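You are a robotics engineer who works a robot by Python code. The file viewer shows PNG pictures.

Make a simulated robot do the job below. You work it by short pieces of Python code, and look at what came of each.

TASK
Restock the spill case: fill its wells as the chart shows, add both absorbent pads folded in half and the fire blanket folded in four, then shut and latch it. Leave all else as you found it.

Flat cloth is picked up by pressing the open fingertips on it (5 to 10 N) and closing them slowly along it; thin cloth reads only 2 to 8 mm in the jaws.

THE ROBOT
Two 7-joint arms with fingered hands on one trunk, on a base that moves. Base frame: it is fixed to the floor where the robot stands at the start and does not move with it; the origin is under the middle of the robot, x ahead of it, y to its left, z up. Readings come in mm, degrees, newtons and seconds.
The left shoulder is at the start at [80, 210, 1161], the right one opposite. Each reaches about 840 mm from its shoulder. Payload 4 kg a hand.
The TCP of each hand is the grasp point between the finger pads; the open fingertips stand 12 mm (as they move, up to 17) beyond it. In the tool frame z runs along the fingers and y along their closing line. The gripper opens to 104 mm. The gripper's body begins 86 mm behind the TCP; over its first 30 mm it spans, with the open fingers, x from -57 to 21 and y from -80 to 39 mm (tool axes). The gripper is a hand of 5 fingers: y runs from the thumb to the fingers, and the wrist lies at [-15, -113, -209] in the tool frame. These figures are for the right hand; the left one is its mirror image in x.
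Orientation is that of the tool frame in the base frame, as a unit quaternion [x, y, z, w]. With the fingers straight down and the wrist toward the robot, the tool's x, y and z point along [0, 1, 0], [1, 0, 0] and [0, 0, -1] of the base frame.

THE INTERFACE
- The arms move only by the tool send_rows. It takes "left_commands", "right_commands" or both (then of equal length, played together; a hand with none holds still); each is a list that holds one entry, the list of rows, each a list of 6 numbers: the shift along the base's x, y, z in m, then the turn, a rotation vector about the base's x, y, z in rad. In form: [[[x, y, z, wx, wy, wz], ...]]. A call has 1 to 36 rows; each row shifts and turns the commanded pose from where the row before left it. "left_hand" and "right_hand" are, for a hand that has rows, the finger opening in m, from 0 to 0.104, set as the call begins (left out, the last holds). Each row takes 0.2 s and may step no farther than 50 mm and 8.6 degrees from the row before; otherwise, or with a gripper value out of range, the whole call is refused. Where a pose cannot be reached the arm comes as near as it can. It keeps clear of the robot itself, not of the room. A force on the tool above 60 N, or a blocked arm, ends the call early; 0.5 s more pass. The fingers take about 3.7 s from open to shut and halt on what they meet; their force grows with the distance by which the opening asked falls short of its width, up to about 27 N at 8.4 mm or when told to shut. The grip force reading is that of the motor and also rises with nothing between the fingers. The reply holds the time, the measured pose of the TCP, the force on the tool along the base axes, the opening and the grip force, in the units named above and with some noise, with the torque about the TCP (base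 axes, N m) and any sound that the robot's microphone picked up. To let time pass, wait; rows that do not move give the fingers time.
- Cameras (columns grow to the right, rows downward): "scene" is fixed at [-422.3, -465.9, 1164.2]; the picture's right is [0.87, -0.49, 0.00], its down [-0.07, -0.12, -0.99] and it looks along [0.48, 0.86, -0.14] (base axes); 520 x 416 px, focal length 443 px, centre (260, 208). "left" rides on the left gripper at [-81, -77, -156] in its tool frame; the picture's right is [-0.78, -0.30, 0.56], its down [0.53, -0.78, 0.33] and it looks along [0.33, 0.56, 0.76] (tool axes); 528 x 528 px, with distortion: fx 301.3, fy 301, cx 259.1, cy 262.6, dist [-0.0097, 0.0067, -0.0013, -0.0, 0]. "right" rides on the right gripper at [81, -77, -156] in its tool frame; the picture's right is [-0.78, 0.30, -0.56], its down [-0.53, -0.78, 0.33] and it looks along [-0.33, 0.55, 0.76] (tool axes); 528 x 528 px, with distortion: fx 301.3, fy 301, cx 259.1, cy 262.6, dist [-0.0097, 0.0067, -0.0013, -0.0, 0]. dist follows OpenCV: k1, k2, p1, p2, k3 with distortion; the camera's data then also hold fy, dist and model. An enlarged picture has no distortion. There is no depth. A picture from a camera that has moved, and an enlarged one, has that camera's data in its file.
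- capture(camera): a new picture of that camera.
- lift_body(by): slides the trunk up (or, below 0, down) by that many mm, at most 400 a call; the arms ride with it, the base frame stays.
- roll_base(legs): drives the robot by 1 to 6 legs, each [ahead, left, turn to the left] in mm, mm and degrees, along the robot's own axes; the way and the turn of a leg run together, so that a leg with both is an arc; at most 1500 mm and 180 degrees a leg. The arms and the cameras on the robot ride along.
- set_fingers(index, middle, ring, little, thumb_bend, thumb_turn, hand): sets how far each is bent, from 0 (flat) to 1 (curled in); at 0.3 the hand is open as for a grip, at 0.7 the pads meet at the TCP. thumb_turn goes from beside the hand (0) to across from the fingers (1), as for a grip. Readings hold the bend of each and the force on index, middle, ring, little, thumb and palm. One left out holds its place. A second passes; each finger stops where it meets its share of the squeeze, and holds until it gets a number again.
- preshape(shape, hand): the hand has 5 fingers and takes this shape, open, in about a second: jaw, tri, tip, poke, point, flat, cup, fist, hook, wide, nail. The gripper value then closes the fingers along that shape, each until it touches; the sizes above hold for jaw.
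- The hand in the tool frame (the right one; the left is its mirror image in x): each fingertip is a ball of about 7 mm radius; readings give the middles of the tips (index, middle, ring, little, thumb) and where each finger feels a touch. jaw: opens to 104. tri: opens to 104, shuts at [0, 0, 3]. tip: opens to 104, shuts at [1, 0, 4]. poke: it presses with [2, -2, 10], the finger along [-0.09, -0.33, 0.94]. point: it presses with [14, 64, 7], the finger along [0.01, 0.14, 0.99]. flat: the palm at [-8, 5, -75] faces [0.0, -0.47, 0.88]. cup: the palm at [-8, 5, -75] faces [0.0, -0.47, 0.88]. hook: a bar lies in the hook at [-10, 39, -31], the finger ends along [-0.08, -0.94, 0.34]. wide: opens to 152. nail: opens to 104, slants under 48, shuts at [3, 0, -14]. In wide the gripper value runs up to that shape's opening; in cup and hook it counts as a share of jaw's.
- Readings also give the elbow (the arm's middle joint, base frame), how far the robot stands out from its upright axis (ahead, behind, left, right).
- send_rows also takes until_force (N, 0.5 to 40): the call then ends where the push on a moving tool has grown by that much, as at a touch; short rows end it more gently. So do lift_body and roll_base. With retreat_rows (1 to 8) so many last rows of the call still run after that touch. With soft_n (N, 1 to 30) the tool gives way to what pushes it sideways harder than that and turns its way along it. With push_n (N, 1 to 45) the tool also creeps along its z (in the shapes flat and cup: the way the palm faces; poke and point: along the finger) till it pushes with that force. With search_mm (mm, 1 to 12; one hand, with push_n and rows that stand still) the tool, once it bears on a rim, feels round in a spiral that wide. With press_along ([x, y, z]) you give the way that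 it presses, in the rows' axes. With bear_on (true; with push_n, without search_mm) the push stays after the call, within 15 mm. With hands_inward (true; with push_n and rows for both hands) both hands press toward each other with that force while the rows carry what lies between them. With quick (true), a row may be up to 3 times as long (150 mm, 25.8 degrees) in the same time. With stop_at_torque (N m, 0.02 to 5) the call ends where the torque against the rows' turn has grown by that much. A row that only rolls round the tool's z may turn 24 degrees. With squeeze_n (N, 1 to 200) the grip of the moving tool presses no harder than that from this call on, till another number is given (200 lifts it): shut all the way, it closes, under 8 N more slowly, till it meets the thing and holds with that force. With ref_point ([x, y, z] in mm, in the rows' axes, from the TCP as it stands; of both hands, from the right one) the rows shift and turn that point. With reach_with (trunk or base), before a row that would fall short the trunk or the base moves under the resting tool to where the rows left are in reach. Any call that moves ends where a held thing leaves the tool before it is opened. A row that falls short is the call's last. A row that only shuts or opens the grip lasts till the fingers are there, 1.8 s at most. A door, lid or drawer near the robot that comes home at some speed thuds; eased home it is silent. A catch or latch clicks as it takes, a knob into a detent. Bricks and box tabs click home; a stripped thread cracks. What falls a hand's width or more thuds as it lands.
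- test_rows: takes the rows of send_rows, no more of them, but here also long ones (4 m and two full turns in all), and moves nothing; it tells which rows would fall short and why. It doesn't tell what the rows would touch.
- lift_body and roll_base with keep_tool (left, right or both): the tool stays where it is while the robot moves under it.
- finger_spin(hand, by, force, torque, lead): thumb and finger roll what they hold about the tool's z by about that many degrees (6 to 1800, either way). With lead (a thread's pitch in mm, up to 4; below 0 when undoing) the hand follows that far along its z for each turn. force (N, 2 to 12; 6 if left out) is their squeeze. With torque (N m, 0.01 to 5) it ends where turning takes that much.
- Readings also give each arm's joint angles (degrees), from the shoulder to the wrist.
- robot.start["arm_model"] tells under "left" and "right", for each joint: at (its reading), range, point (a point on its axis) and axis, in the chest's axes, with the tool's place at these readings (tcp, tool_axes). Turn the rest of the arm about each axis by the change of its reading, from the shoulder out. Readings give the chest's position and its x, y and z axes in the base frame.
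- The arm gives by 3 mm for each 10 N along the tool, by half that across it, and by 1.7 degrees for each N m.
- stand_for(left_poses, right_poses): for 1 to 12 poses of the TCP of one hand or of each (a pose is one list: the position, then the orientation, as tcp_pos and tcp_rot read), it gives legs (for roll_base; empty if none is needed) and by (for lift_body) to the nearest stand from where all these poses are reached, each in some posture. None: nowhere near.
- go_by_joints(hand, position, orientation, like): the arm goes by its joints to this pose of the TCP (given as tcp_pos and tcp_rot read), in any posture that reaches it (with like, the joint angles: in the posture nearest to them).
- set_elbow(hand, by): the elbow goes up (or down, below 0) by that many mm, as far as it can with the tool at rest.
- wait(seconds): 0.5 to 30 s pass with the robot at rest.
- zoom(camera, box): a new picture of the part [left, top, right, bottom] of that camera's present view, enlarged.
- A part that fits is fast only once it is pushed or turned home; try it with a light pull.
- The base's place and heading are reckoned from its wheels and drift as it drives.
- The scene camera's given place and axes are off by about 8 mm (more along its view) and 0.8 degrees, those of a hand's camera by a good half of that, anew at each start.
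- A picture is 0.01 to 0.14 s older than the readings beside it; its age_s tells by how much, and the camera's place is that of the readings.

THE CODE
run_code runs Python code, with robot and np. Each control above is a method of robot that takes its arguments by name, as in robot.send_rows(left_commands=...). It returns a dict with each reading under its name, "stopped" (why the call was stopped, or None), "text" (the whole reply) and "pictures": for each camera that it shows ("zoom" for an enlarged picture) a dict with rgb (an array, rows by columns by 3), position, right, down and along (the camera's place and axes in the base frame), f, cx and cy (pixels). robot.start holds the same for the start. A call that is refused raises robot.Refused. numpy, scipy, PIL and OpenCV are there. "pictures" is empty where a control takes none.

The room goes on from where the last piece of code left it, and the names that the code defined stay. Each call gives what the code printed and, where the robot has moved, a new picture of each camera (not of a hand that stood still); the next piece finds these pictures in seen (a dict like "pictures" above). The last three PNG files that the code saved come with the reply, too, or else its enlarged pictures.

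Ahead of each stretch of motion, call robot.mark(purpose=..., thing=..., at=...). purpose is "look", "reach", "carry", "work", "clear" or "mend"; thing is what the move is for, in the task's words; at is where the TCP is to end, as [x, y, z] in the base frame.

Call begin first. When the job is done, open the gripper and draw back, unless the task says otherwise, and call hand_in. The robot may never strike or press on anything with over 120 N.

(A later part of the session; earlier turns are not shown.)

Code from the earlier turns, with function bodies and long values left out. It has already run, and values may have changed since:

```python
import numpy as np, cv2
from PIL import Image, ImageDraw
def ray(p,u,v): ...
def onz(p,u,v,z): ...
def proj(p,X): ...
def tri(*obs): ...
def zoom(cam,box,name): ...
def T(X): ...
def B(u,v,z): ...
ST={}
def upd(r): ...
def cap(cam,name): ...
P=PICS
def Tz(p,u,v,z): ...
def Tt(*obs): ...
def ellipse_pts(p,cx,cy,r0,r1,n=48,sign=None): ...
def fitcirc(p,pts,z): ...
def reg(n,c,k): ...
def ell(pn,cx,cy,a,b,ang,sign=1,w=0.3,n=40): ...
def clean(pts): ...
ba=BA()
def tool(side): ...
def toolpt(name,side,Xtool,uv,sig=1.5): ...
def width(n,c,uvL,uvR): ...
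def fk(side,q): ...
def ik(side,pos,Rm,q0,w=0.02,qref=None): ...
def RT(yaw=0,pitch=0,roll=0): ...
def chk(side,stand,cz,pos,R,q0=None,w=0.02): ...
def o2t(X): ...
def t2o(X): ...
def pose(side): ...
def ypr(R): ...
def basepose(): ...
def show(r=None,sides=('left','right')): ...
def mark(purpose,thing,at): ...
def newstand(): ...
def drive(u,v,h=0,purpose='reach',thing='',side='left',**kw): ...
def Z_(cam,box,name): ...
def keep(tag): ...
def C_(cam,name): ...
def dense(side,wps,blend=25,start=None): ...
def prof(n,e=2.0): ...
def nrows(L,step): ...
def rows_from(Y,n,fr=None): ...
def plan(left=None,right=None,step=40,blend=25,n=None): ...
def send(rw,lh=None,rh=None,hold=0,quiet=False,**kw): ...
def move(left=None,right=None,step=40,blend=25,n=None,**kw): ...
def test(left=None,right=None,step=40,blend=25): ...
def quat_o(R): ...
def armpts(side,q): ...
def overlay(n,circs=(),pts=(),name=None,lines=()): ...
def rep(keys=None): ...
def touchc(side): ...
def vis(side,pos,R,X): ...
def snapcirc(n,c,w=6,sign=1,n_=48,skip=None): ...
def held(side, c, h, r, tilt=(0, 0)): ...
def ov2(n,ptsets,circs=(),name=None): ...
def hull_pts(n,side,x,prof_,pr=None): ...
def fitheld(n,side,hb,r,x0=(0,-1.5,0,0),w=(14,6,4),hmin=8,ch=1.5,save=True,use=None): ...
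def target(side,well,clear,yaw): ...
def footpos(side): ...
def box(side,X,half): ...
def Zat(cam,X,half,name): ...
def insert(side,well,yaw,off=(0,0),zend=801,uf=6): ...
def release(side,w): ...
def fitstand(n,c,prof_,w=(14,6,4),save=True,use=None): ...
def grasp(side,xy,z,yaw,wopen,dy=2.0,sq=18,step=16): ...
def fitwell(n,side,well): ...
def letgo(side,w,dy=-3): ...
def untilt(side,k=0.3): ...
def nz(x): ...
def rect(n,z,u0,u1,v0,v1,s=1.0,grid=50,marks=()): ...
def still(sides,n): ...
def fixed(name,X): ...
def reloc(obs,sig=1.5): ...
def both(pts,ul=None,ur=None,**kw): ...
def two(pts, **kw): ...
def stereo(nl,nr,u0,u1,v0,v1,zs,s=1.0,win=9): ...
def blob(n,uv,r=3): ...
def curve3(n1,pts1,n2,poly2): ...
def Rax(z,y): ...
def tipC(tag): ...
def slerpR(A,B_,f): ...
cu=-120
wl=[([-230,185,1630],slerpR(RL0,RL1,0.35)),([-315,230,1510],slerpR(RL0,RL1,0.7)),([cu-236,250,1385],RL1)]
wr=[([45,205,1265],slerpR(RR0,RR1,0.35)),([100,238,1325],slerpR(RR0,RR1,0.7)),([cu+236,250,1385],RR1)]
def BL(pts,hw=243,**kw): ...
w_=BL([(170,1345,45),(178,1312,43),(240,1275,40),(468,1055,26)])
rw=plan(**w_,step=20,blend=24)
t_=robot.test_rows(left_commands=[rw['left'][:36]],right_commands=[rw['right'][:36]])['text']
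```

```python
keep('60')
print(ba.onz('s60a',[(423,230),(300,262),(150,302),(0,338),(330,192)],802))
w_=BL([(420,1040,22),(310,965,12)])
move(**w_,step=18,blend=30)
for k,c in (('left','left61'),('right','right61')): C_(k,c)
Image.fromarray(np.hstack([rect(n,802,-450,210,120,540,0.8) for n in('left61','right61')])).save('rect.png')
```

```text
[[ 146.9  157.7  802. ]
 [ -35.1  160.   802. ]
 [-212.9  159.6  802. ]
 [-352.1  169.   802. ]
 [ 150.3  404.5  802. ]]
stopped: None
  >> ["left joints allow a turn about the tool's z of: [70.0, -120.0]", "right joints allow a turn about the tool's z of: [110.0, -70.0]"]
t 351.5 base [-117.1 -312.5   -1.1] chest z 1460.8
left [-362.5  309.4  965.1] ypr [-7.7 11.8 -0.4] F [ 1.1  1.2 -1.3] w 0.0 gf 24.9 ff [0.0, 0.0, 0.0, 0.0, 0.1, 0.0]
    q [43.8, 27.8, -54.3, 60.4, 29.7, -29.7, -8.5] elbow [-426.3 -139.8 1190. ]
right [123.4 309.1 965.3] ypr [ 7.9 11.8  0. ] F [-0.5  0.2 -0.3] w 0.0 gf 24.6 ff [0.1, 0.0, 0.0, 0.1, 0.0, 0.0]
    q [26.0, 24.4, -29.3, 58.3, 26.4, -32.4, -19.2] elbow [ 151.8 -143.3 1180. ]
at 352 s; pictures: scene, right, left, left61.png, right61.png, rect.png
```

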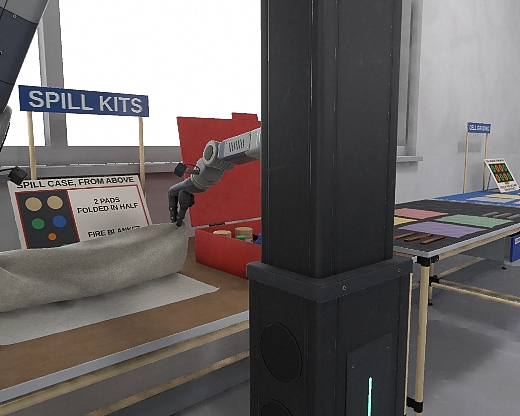

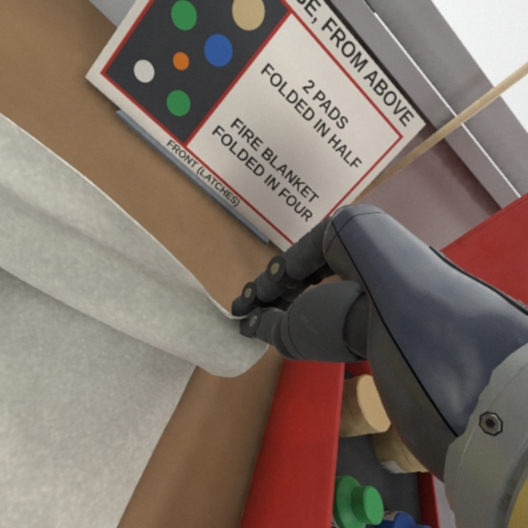

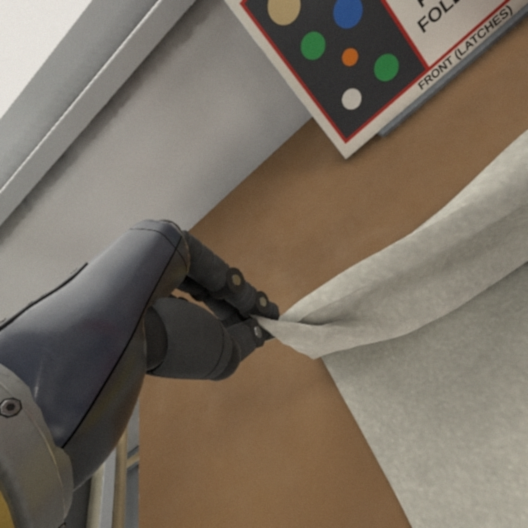

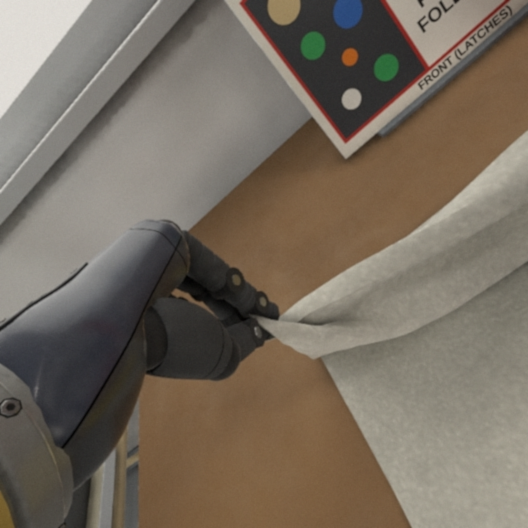

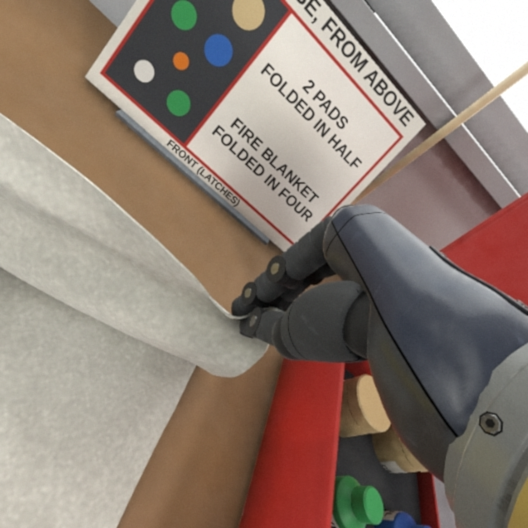

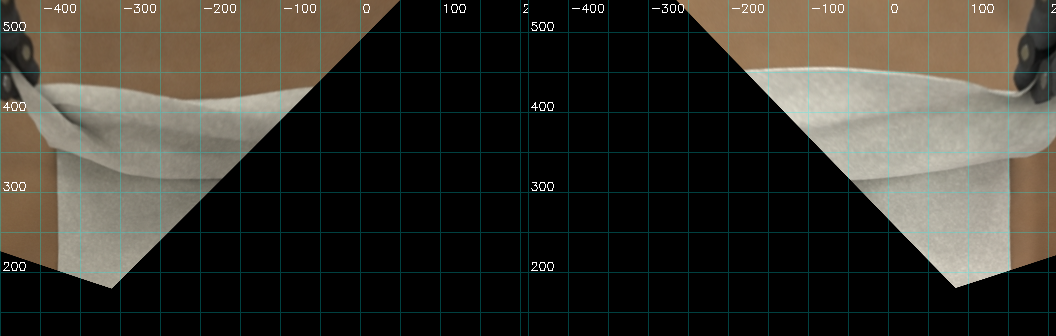

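```python
mark('work','fire blanket',[-360,190,822])
move(left=[([-360,225,865],RT(-8,18))],right=[([130,214,865],RT(8,18))],step=16)
for k,c in (('left','left62'),('right','right62')): C_(k,c)
Z_('scene',[0,220,250,380],'s62a')
Image.fromarray(np.hstack([rect('left62',802,-450,-150,100,400,1.6),rect('right62',802,-90,210,100,400,1.6)])).save('rect.png')
```

```text
stopped: None
  >> ["left joints allow a turn about the tool's z of: [0.0, 0.0]", "right joints allow a turn about the tool's z of: [0.0, -100.0]"]
t 354.5 base [-117.1 -312.4   -1.1] chest z 1461.2
left [-359.6  225.3  864.9] ypr [-8.4 17.6  0.2] F [1.5 2.8 1.3] w 0.0 gf 25.2 ff [0.0, 0.1, 0.0, 0.0, 0.0, 0.1]
    q [68.9, 22.3, -90.8, 53.1, 65.2, -1.6, -38.8] elbow [-440.3 -200.2 1184. ]
right [129.8 214.2 865. ] ypr [ 8.3 17.9  0. ] F [-2.5  0.1 -0.3] w 0.0 gf 25.5 ff [0.0, 0.1, 0.1, 0.0, 0.0, 0.0]
    q [42.5, 8.6, -36.4, 53.0, 73.3, -16.8, -77.8] elbow [ 122.4 -221.7 1162. ]
at 355 s; pictures: scene, right, left, right62.png, s62a.png, rect.png
```

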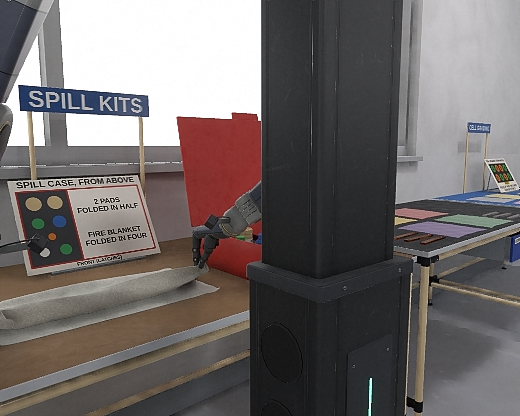

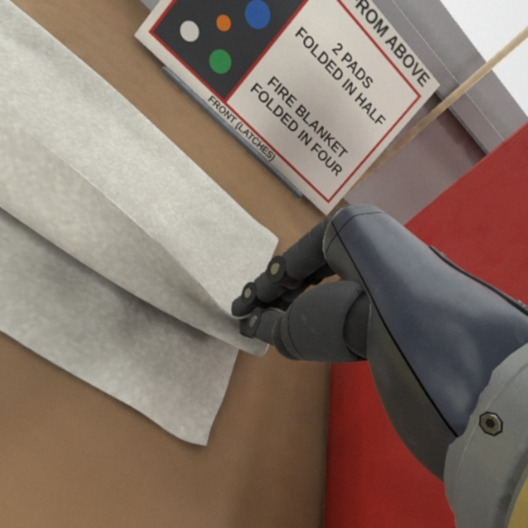

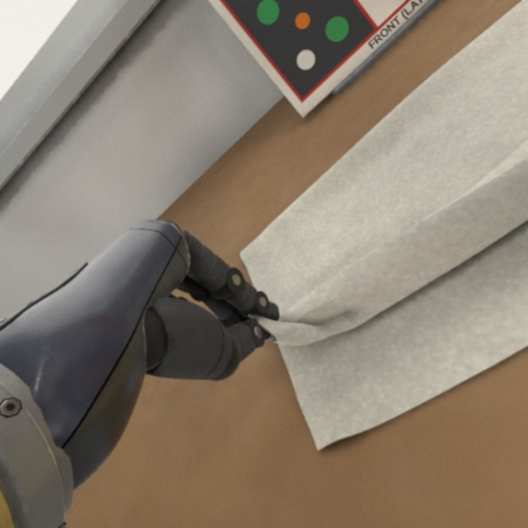

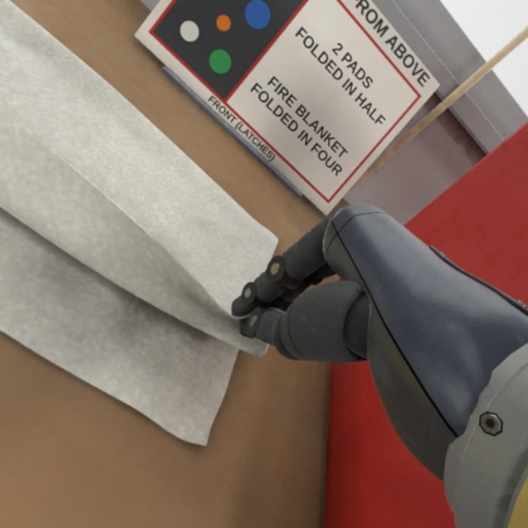

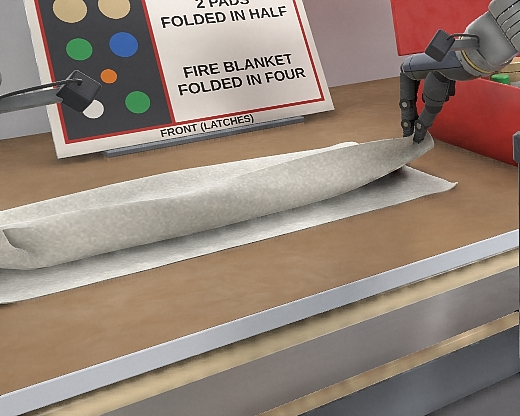

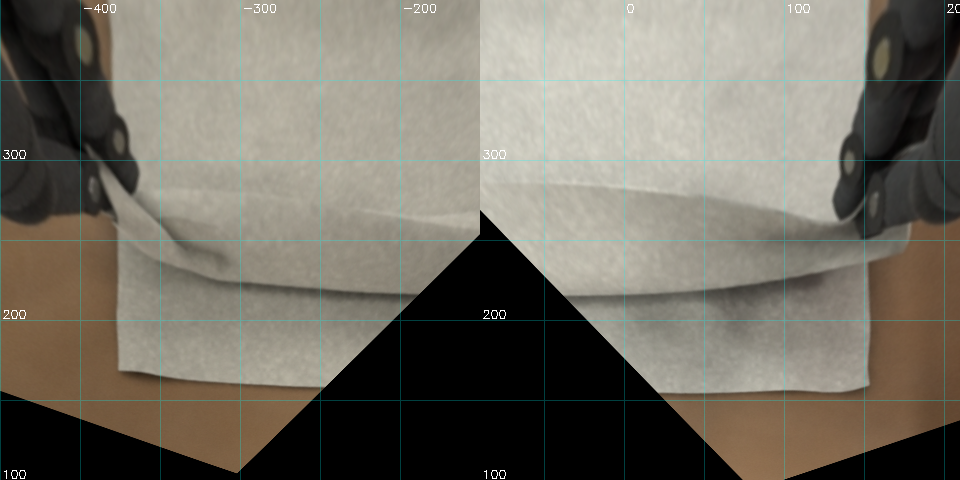

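```python
move(left=[([-362,197,858],RT(-8,24)),([-362,187,836],RT(-8,26))],right=[([132,187,858],RT(8,24)),([132,177,836],RT(8,26))],step=10,blend=10)
for k,c in (('left','left63'),('right','right63')): C_(k,c)
Z_('scene',[0,220,250,380],'s63a')
Image.fromarray(np.hstack([rect('left63',802,-450,-150,100,460,1.4),rect('right63',802,-90,210,100,460,1.4)])).save('rect.png')
```

```text
stopped: None
  >> ["left joints allow a turn about the tool's z of: [280.0, -330.0]", "right joints allow a turn about the tool's z of: [10.0, -280.0]"]
t 356.8 base [-117.1 -312.5   -1.1] chest z 1461.2
left [-361.7  187.1  836.3] ypr [-8.1 26.2  0. ] F [2.5 0.2 2.6] w 0.0 gf 24.9 ff [0.0, 0.0, 0.0, 0.0, 0.0, 0.1]
    q [70.2, 28.9, -120.2, 44.8, 63.5, 26.8, -13.7] elbow [-476.  -185.8 1204. ]
right [131.8 177.  836.1] ypr [ 8.  26.  -0.1] F [-3.4 -0.6  1.2] w 0.0 gf 25.1 ff [0.0, 0.1, 0.0, 0.1, 0.0, 0.1]
    q [43.2, 3.8, -28.2, 44.7, 119.9, -25.9, -132.5] elbow [ 101.8 -239.5 1161. ]
at 357 s; pictures: scene, right, left, right63.png, s63a.png, rect.png
```

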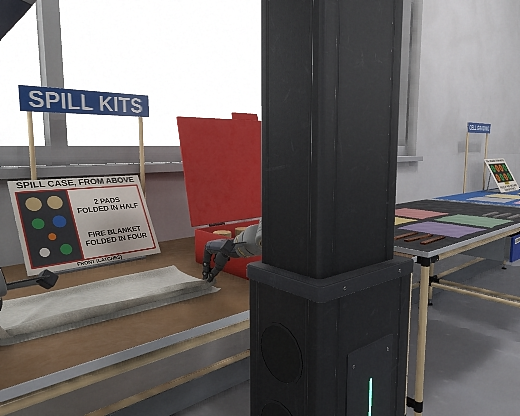

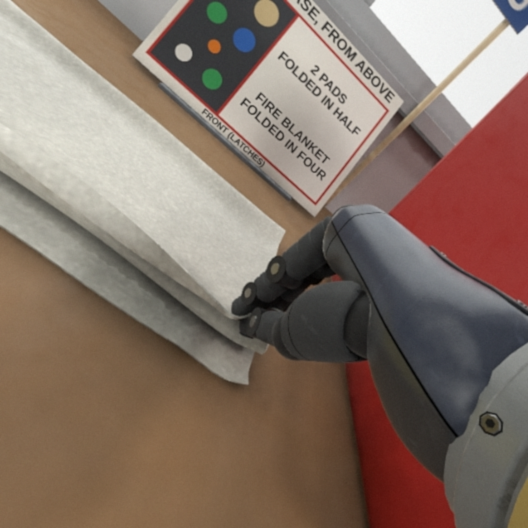

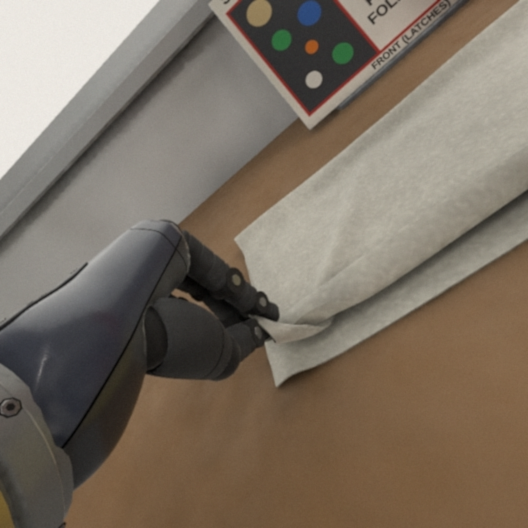

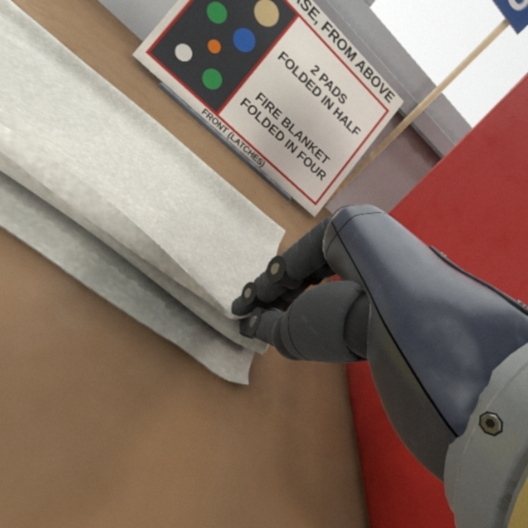

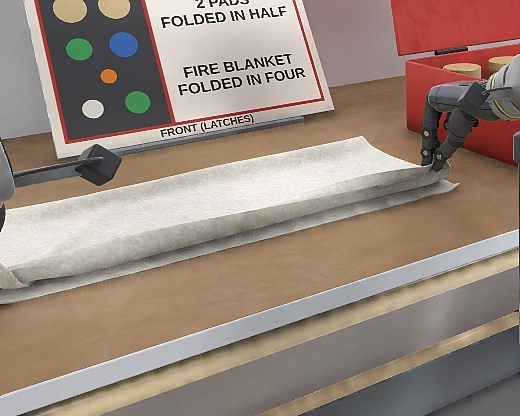

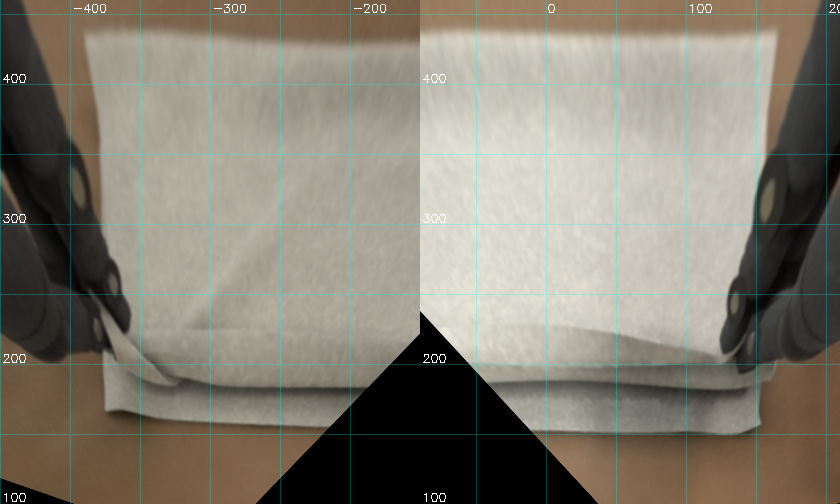

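```python
from PIL import Image
show()
for c in ('left','right'):
    C_(c,c+'_n1')
Zat('scene',[-120,250,820],130,'s_n1')
Image.fromarray(np.hstack([P['left_n1']['rgb'],P['right_n1']['rgb']])).resize((1584,792),Image.LANCZOS).save('a.png')
Image.fromarray(P['s_n1']['rgb']).resize((1040,832),Image.LANCZOS).save('b.png')
C_('scene','scene_n1');Image.fromarray(P['scene_n1']['rgb']).resize((1040,832),Image.LANCZOS).save('c.png')
print(P['s_n1']['rgb'].shape, o2t(P['scene_n1']['position']))
```

```text
t 356.8 base [-117.1 -312.5   -1.1] chest z 1461.2
left [-361.7  187.1  836.3] ypr [-8.1 26.2  0. ] F [2.5 0.2 2.6] w 0.0 gf 24.9 ff [0.0, 0.0, 0.0, 0.0, 0.0, 0.1]
    q [70.2, 28.9, -120.2, 44.8, 63.5, 26.8, -13.7] elbow [-476.  -185.8 1204. ]
right [131.8 177.  836.1] ypr [ 8.  26.  -0.1] F [-3.4 -0.6  1.2] w 0.0 gf 25.1 ff [0.0, 0.1, 0.0, 0.1, 0.0, 0.1]
    q [43.2, 3.8, -28.2, 44.7, 119.9, -25.9, -132.5] elbow [ 101.8 -239.5 1161. ]
(416, 520, 3) [-521.9 -693.4 1164.2]
at 357 s; pictures: b.png, scene_n1.png, c.png
```

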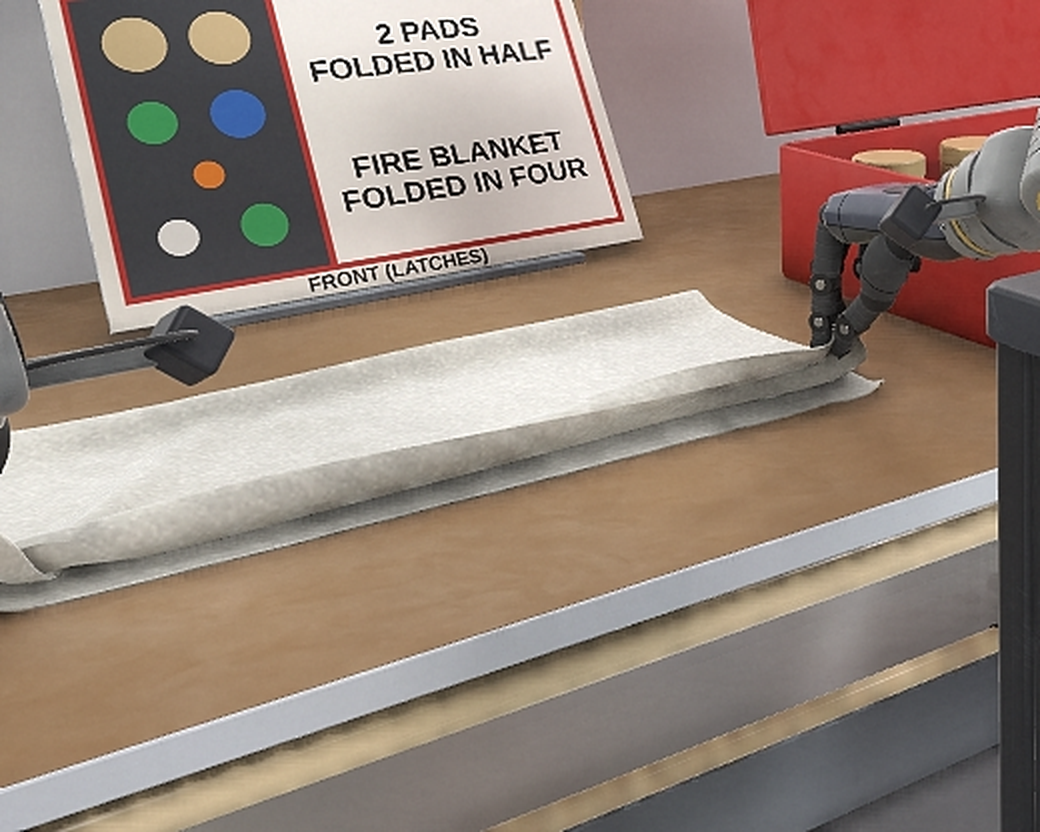

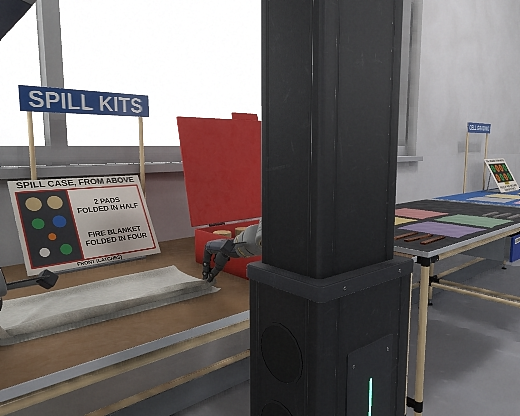

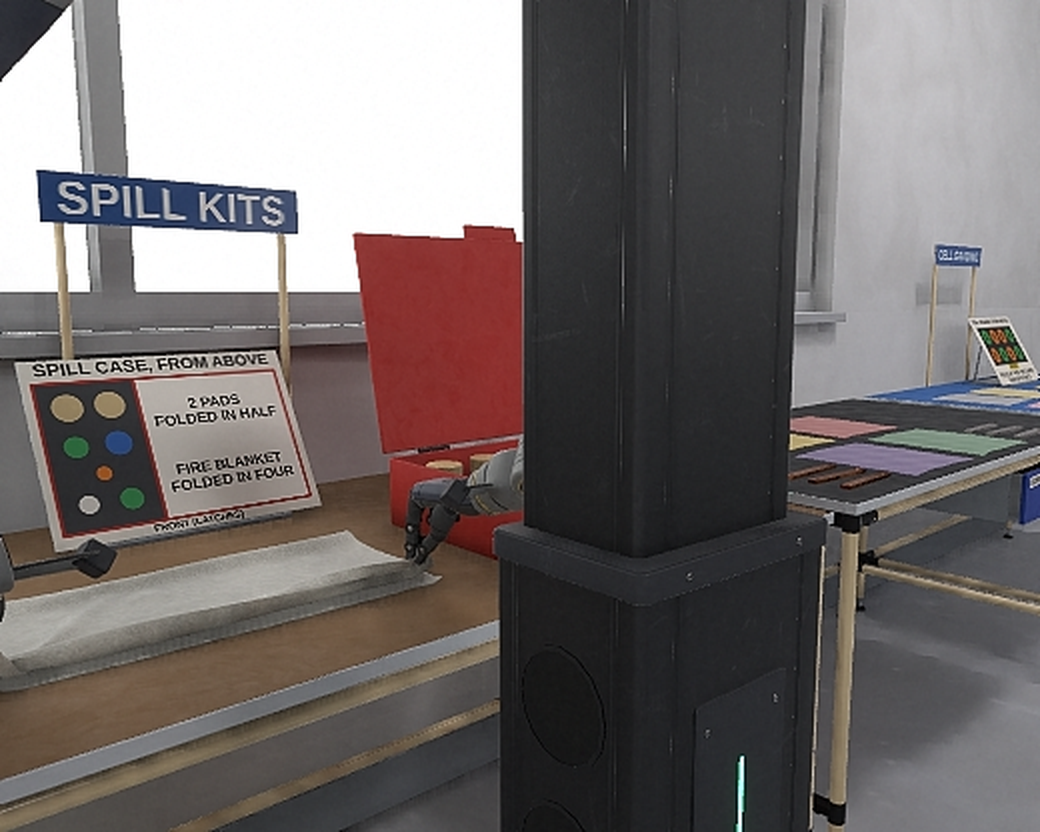

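View a.png

```text
The path a.png is not an absolute path, it should start with `/`. Maybe you meant /a.png?
```

```python
import os;print(os.getcwd())
Image.fromarray(np.hstack([P['left_n1']['rgb'],P['right_n1']['rgb']])).resize((1584,792),Image.LANCZOS).save('a.png')
Zat('left',pose('left')[0],110,'l_n1');Zat('right',pose('right')[0],110,'r_n1')
Image.fromarray(np.hstack([P['l_n1']['rgb'],P['r_n1']['rgb']])).resize((1584,792),Image.LANCZOS).save('b.png')
Zat('scene',[-120,200,820],130,'s_n1')
Zat('scene',[100,200,820],45,'s_n2');Zat('scene',[-300,200,820],45,'s_n3')
Image.fromarray(np.hstack([P['s_n3']['rgb'],P['s_n2']['rgb']])).resize((1560,624),Image.LANCZOS).save('c.png')
Image.fromarray(np.hstack([P['left_n1']['rgb'],P['right_n1']['rgb']])).resize((1584,792),Image.LANCZOS).save('a.png')
Image.fromarray(np.hstack([P['l_n1']['rgb'],P['r_n1']['rgb']])).resize((1584,792),Image.LANCZOS).save('b.png')
```

```text
/workdir/runs/start0
at 357 s; pictures: c.png, a.png, b.png
```

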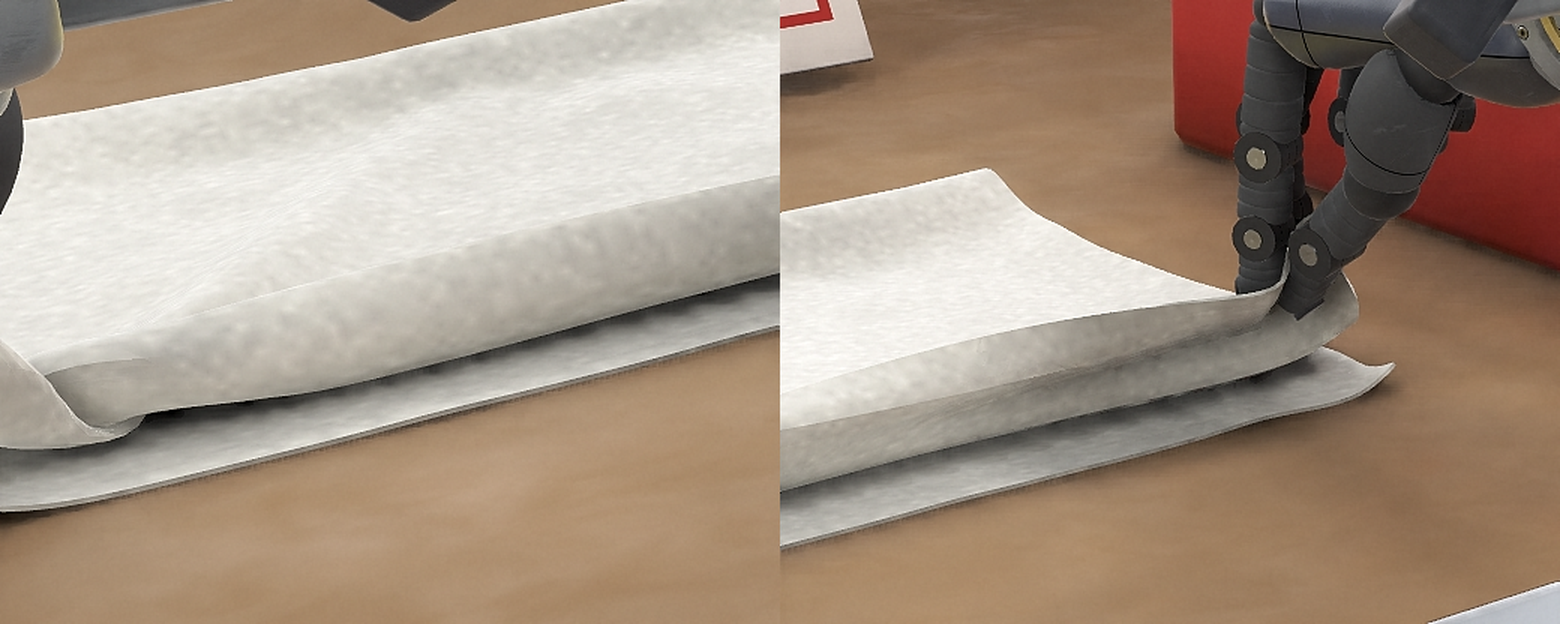

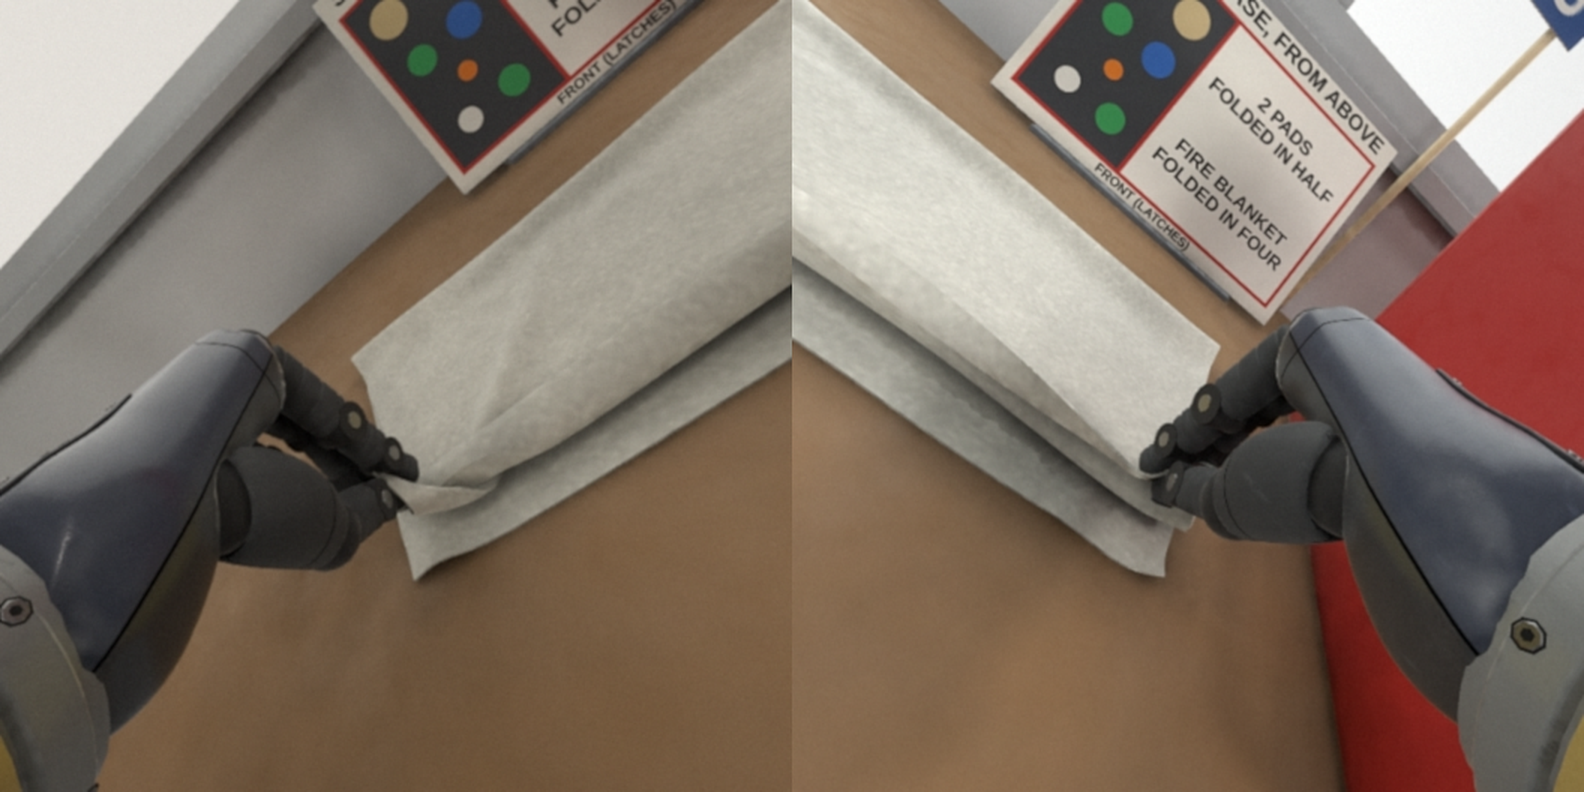

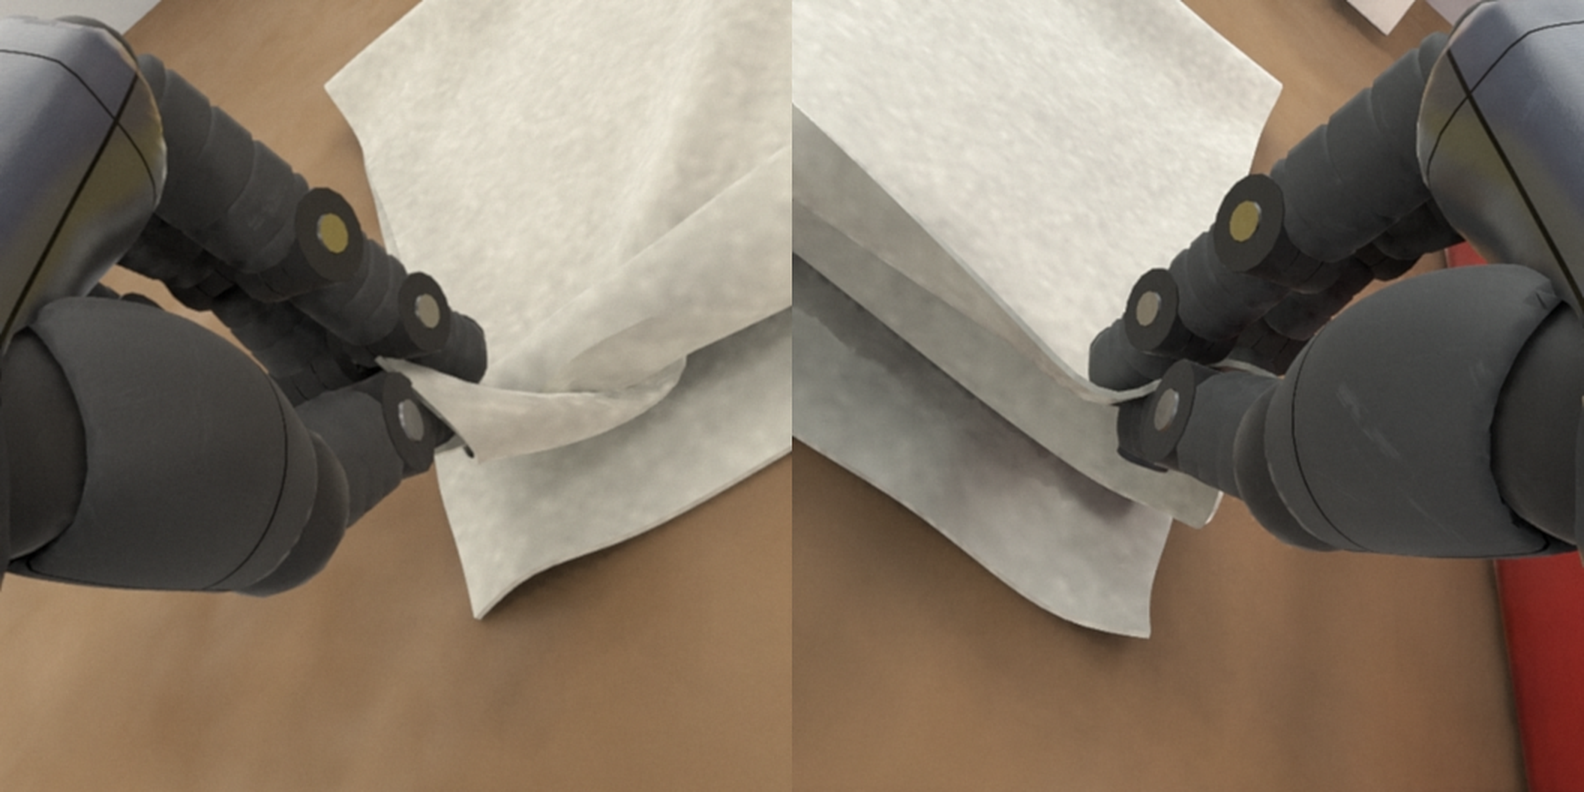

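```python
L=[((-364.5,168,826),RT(-8,40))];R=[((135,155,826),RT(8,40))]
test(left=L,right=R,step=8)
for s,w in (('left',L),('right',R)):
    print(chk(s,basepose(),1461,w[0][0],w[0][1],ST[s+'_joint angles']))
print(robot.start['arm_model']['left'].keys() if isinstance(robot.start['arm_model']['left'],dict) else robot.start['arm_model']['left'])
print(robot.start['arm_model']['left'])
```

```text
12 rows: every row is in reach
left fingertips at the last pose, as now bent (base frame): [[-453.0, 416.0, 825.0], [-473.0, 405.0, 822.0], [-484.0, 362.0, 873.0], [-496.0, 356.0, 877.0], [-461.0, 408.0, 824.0]]
right fingertips at the last pose, as now bent (base frame): [[16.0, 508.0, 823.0], [33.0, 518.0, 824.0], [67.0, 475.0, 873.0], [79.0, 476.0, 875.0], [27.0, 508.0, 820.0]]
(array([ 58. ,  14.7, -76.8,  20.7,   9.8,  50.6,  10.5]), np.float64(0.017739338193160925), np.float64(18.74460108381545), array([-395.1, -207.4, 1170.3]))
(array([   5. ,    9.3,   36.4,   22.2,  118.7,  -55.3, -156.6]), np.float64(0.005614686484777837), np.float64(15.412986296213347), array([  87.1, -204.9, 1162.4]))
dict_keys(['at', 'range', 'point', 'axis', 'slides', 'tcp', 'tool_axes'])
{'at': [-86.96, -66.54, 144.08, 130.45, 86.42, -112.27, 20.54], 'range': [[-107.0, 107.0], [-66.0, 124.0], [-147.0, 147.0], [2.0, 147.0], [-164.0, 164.0], [-115.0, 115.0], [-172.0, 172.0]], 'point': [[77.2, 208.5, 70.5], [77.3, 208.6, 0.5], [73.0, 291.1, -35.2], [51.7, 476.5, -133.5], [89.4, 426.7, -58.0], [183.8, 360.0, 110.2], [226.0, 360.2, 54.4]], 'axis': [[-0.0023, -0.0012, 1.0], [-0.9986, -0.053, -0.0023], [0.0477, -0.9165, 0.3971], [0.8224, -0.1896, -0.5365], [-0.4624, 0.3266, -0.8243], [-0.2795, -0.936, -0.214], [-0.6034, -0.0022, 0.7974]], 'slides': [False, False, False, False, False, False, False], 'tcp':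 [297.7, 345.6, -98.9], 'tool_axes': [[-0.0002, 1.0, 0.0025], [1.0, 0.0002, 0.002], [0.002, 0.0025, -1.0]]}
at 357 s; pictures: scene
```

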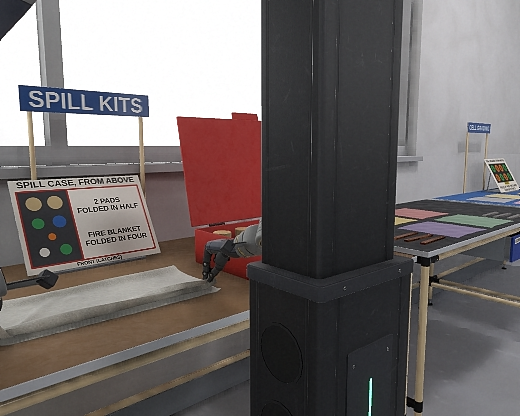

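```python
L=[((-365,168,828),RT(-8,35))];R=[((135.5,154,828),RT(8,35))]
mark('work','fire blanket',L[0][0])
r=move(left=L,right=R,step=10)
Zat('scene',[-120,230,820],130,'s_n2')
C_('left','left_n2');C_('right','right_n2')
Image.fromarray(np.hstack([P['left_n2']['rgb'],P['right_n2']['rgb']])).resize((1584,792),Image.LANCZOS).save('a.png')
Image.fromarray(P['s_n2']['rgb']).resize((1040,832),Image.LANCZOS).save('b.png')
```

```text
stopped: None
  >> ["left joints allow a turn about the tool's z of: [270.0, -140.0]", "right joints allow a turn about the tool's z of: [20.0, -300.0]"]
t 358.7 base [-117.1 -312.4   -1.1] chest z 1461.2
left [-363.6  167.8  828.4] ypr [-7.6 34.9 -0.2] F [ 2.8 -0.8  2.7] w 0.0 gf 24.8 ff [0.1, 0.0, 0.1, 0.1, 0.1, 0.1]
    q [68.0, 25.2, -124.2, 33.8, 58.5, 44.6, -4.6] elbow [-459.5 -185.5 1195. ]
right [134.8 153.7 827.8] ypr [ 7.4 35.3  0.3] F [-6.1 -0.3 -0.6] w 0.0 gf 25.1 ff [0.0, 0.1, 0.0, 0.0, 0.0, 0.0]
    q [43.3, 4.0, -23.2, 33.3, 136.0, -42.9, -152.4] elbow [ 101.1 -238.3 1161. ]
at 359 s; pictures: scene, right, left, right_n2.png, a.png, b.png
```

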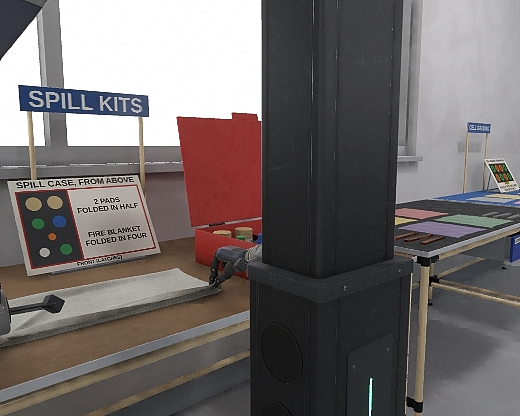

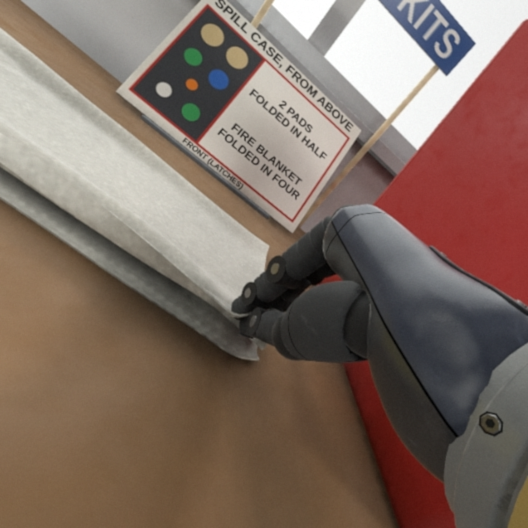

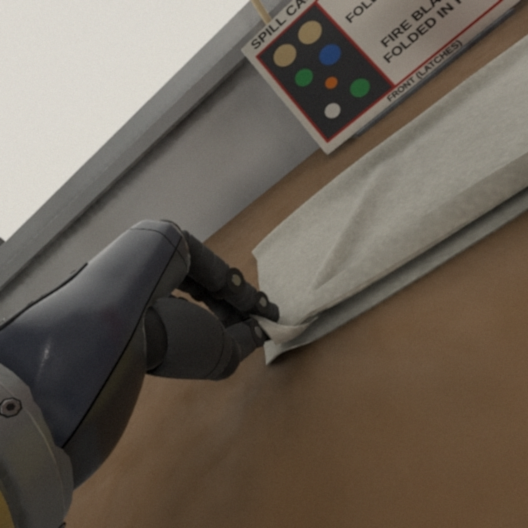

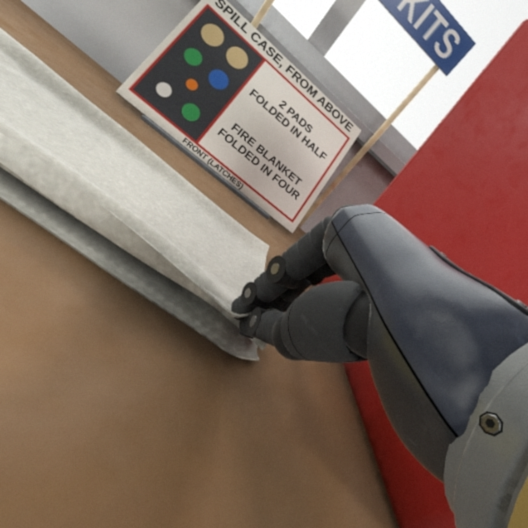

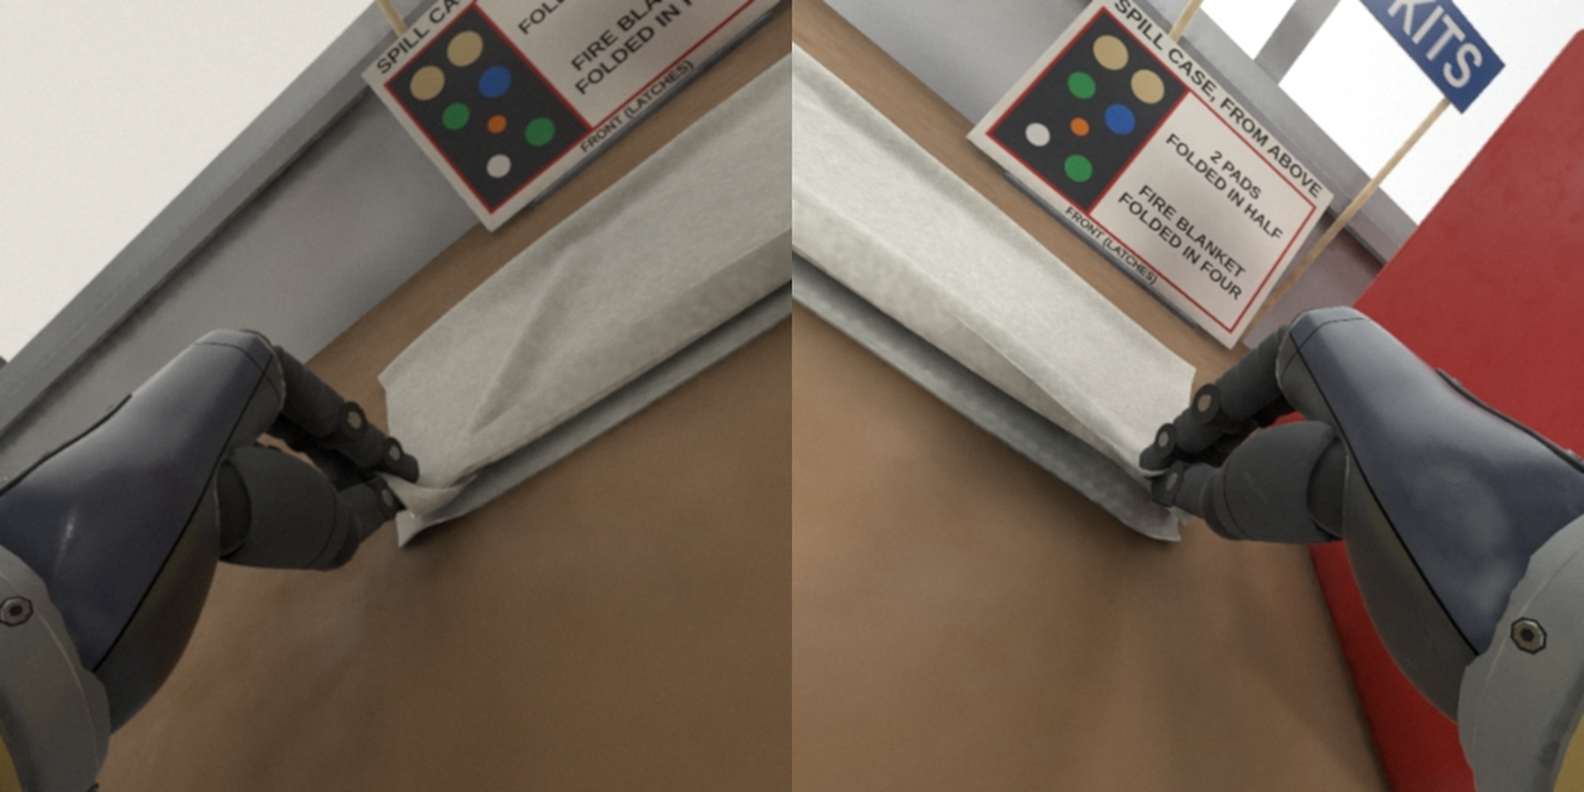

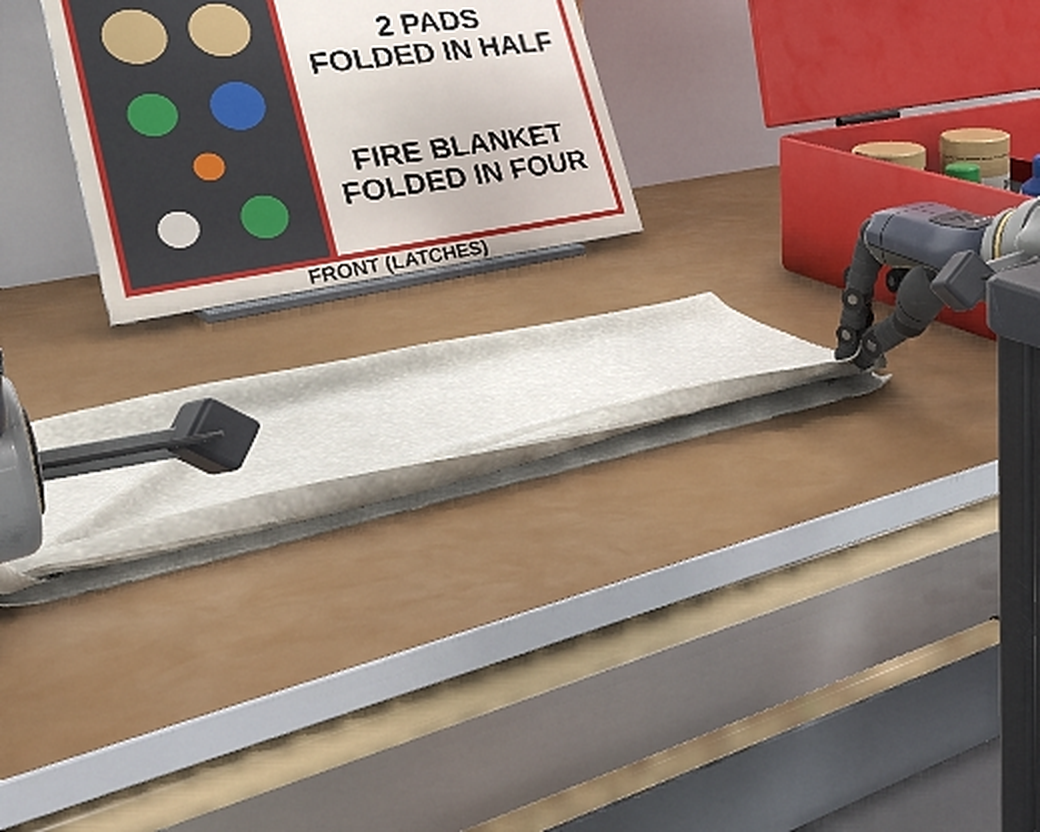

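```python
Zat('left',[-150,190,815],130,'l_n2');Zat('right',[-80,190,815],130,'r_n2')
Image.fromarray(np.hstack([P['l_n2']['rgb'],P['r_n2']['rgb']])).resize((1584,792),Image.LANCZOS).save('a.png')
ims=[rect(n,825,-420,200,100,480,1.6) for n in ('left_n2','right_n2')]
Image.fromarray(np.vstack(ims)).save('b.png')
Image.fromarray(rect('s_n2',825,-420,200,100,480,1.6)).save('c.png')
```

```text
at 359 s; pictures: a.png, b.png, c.png
```

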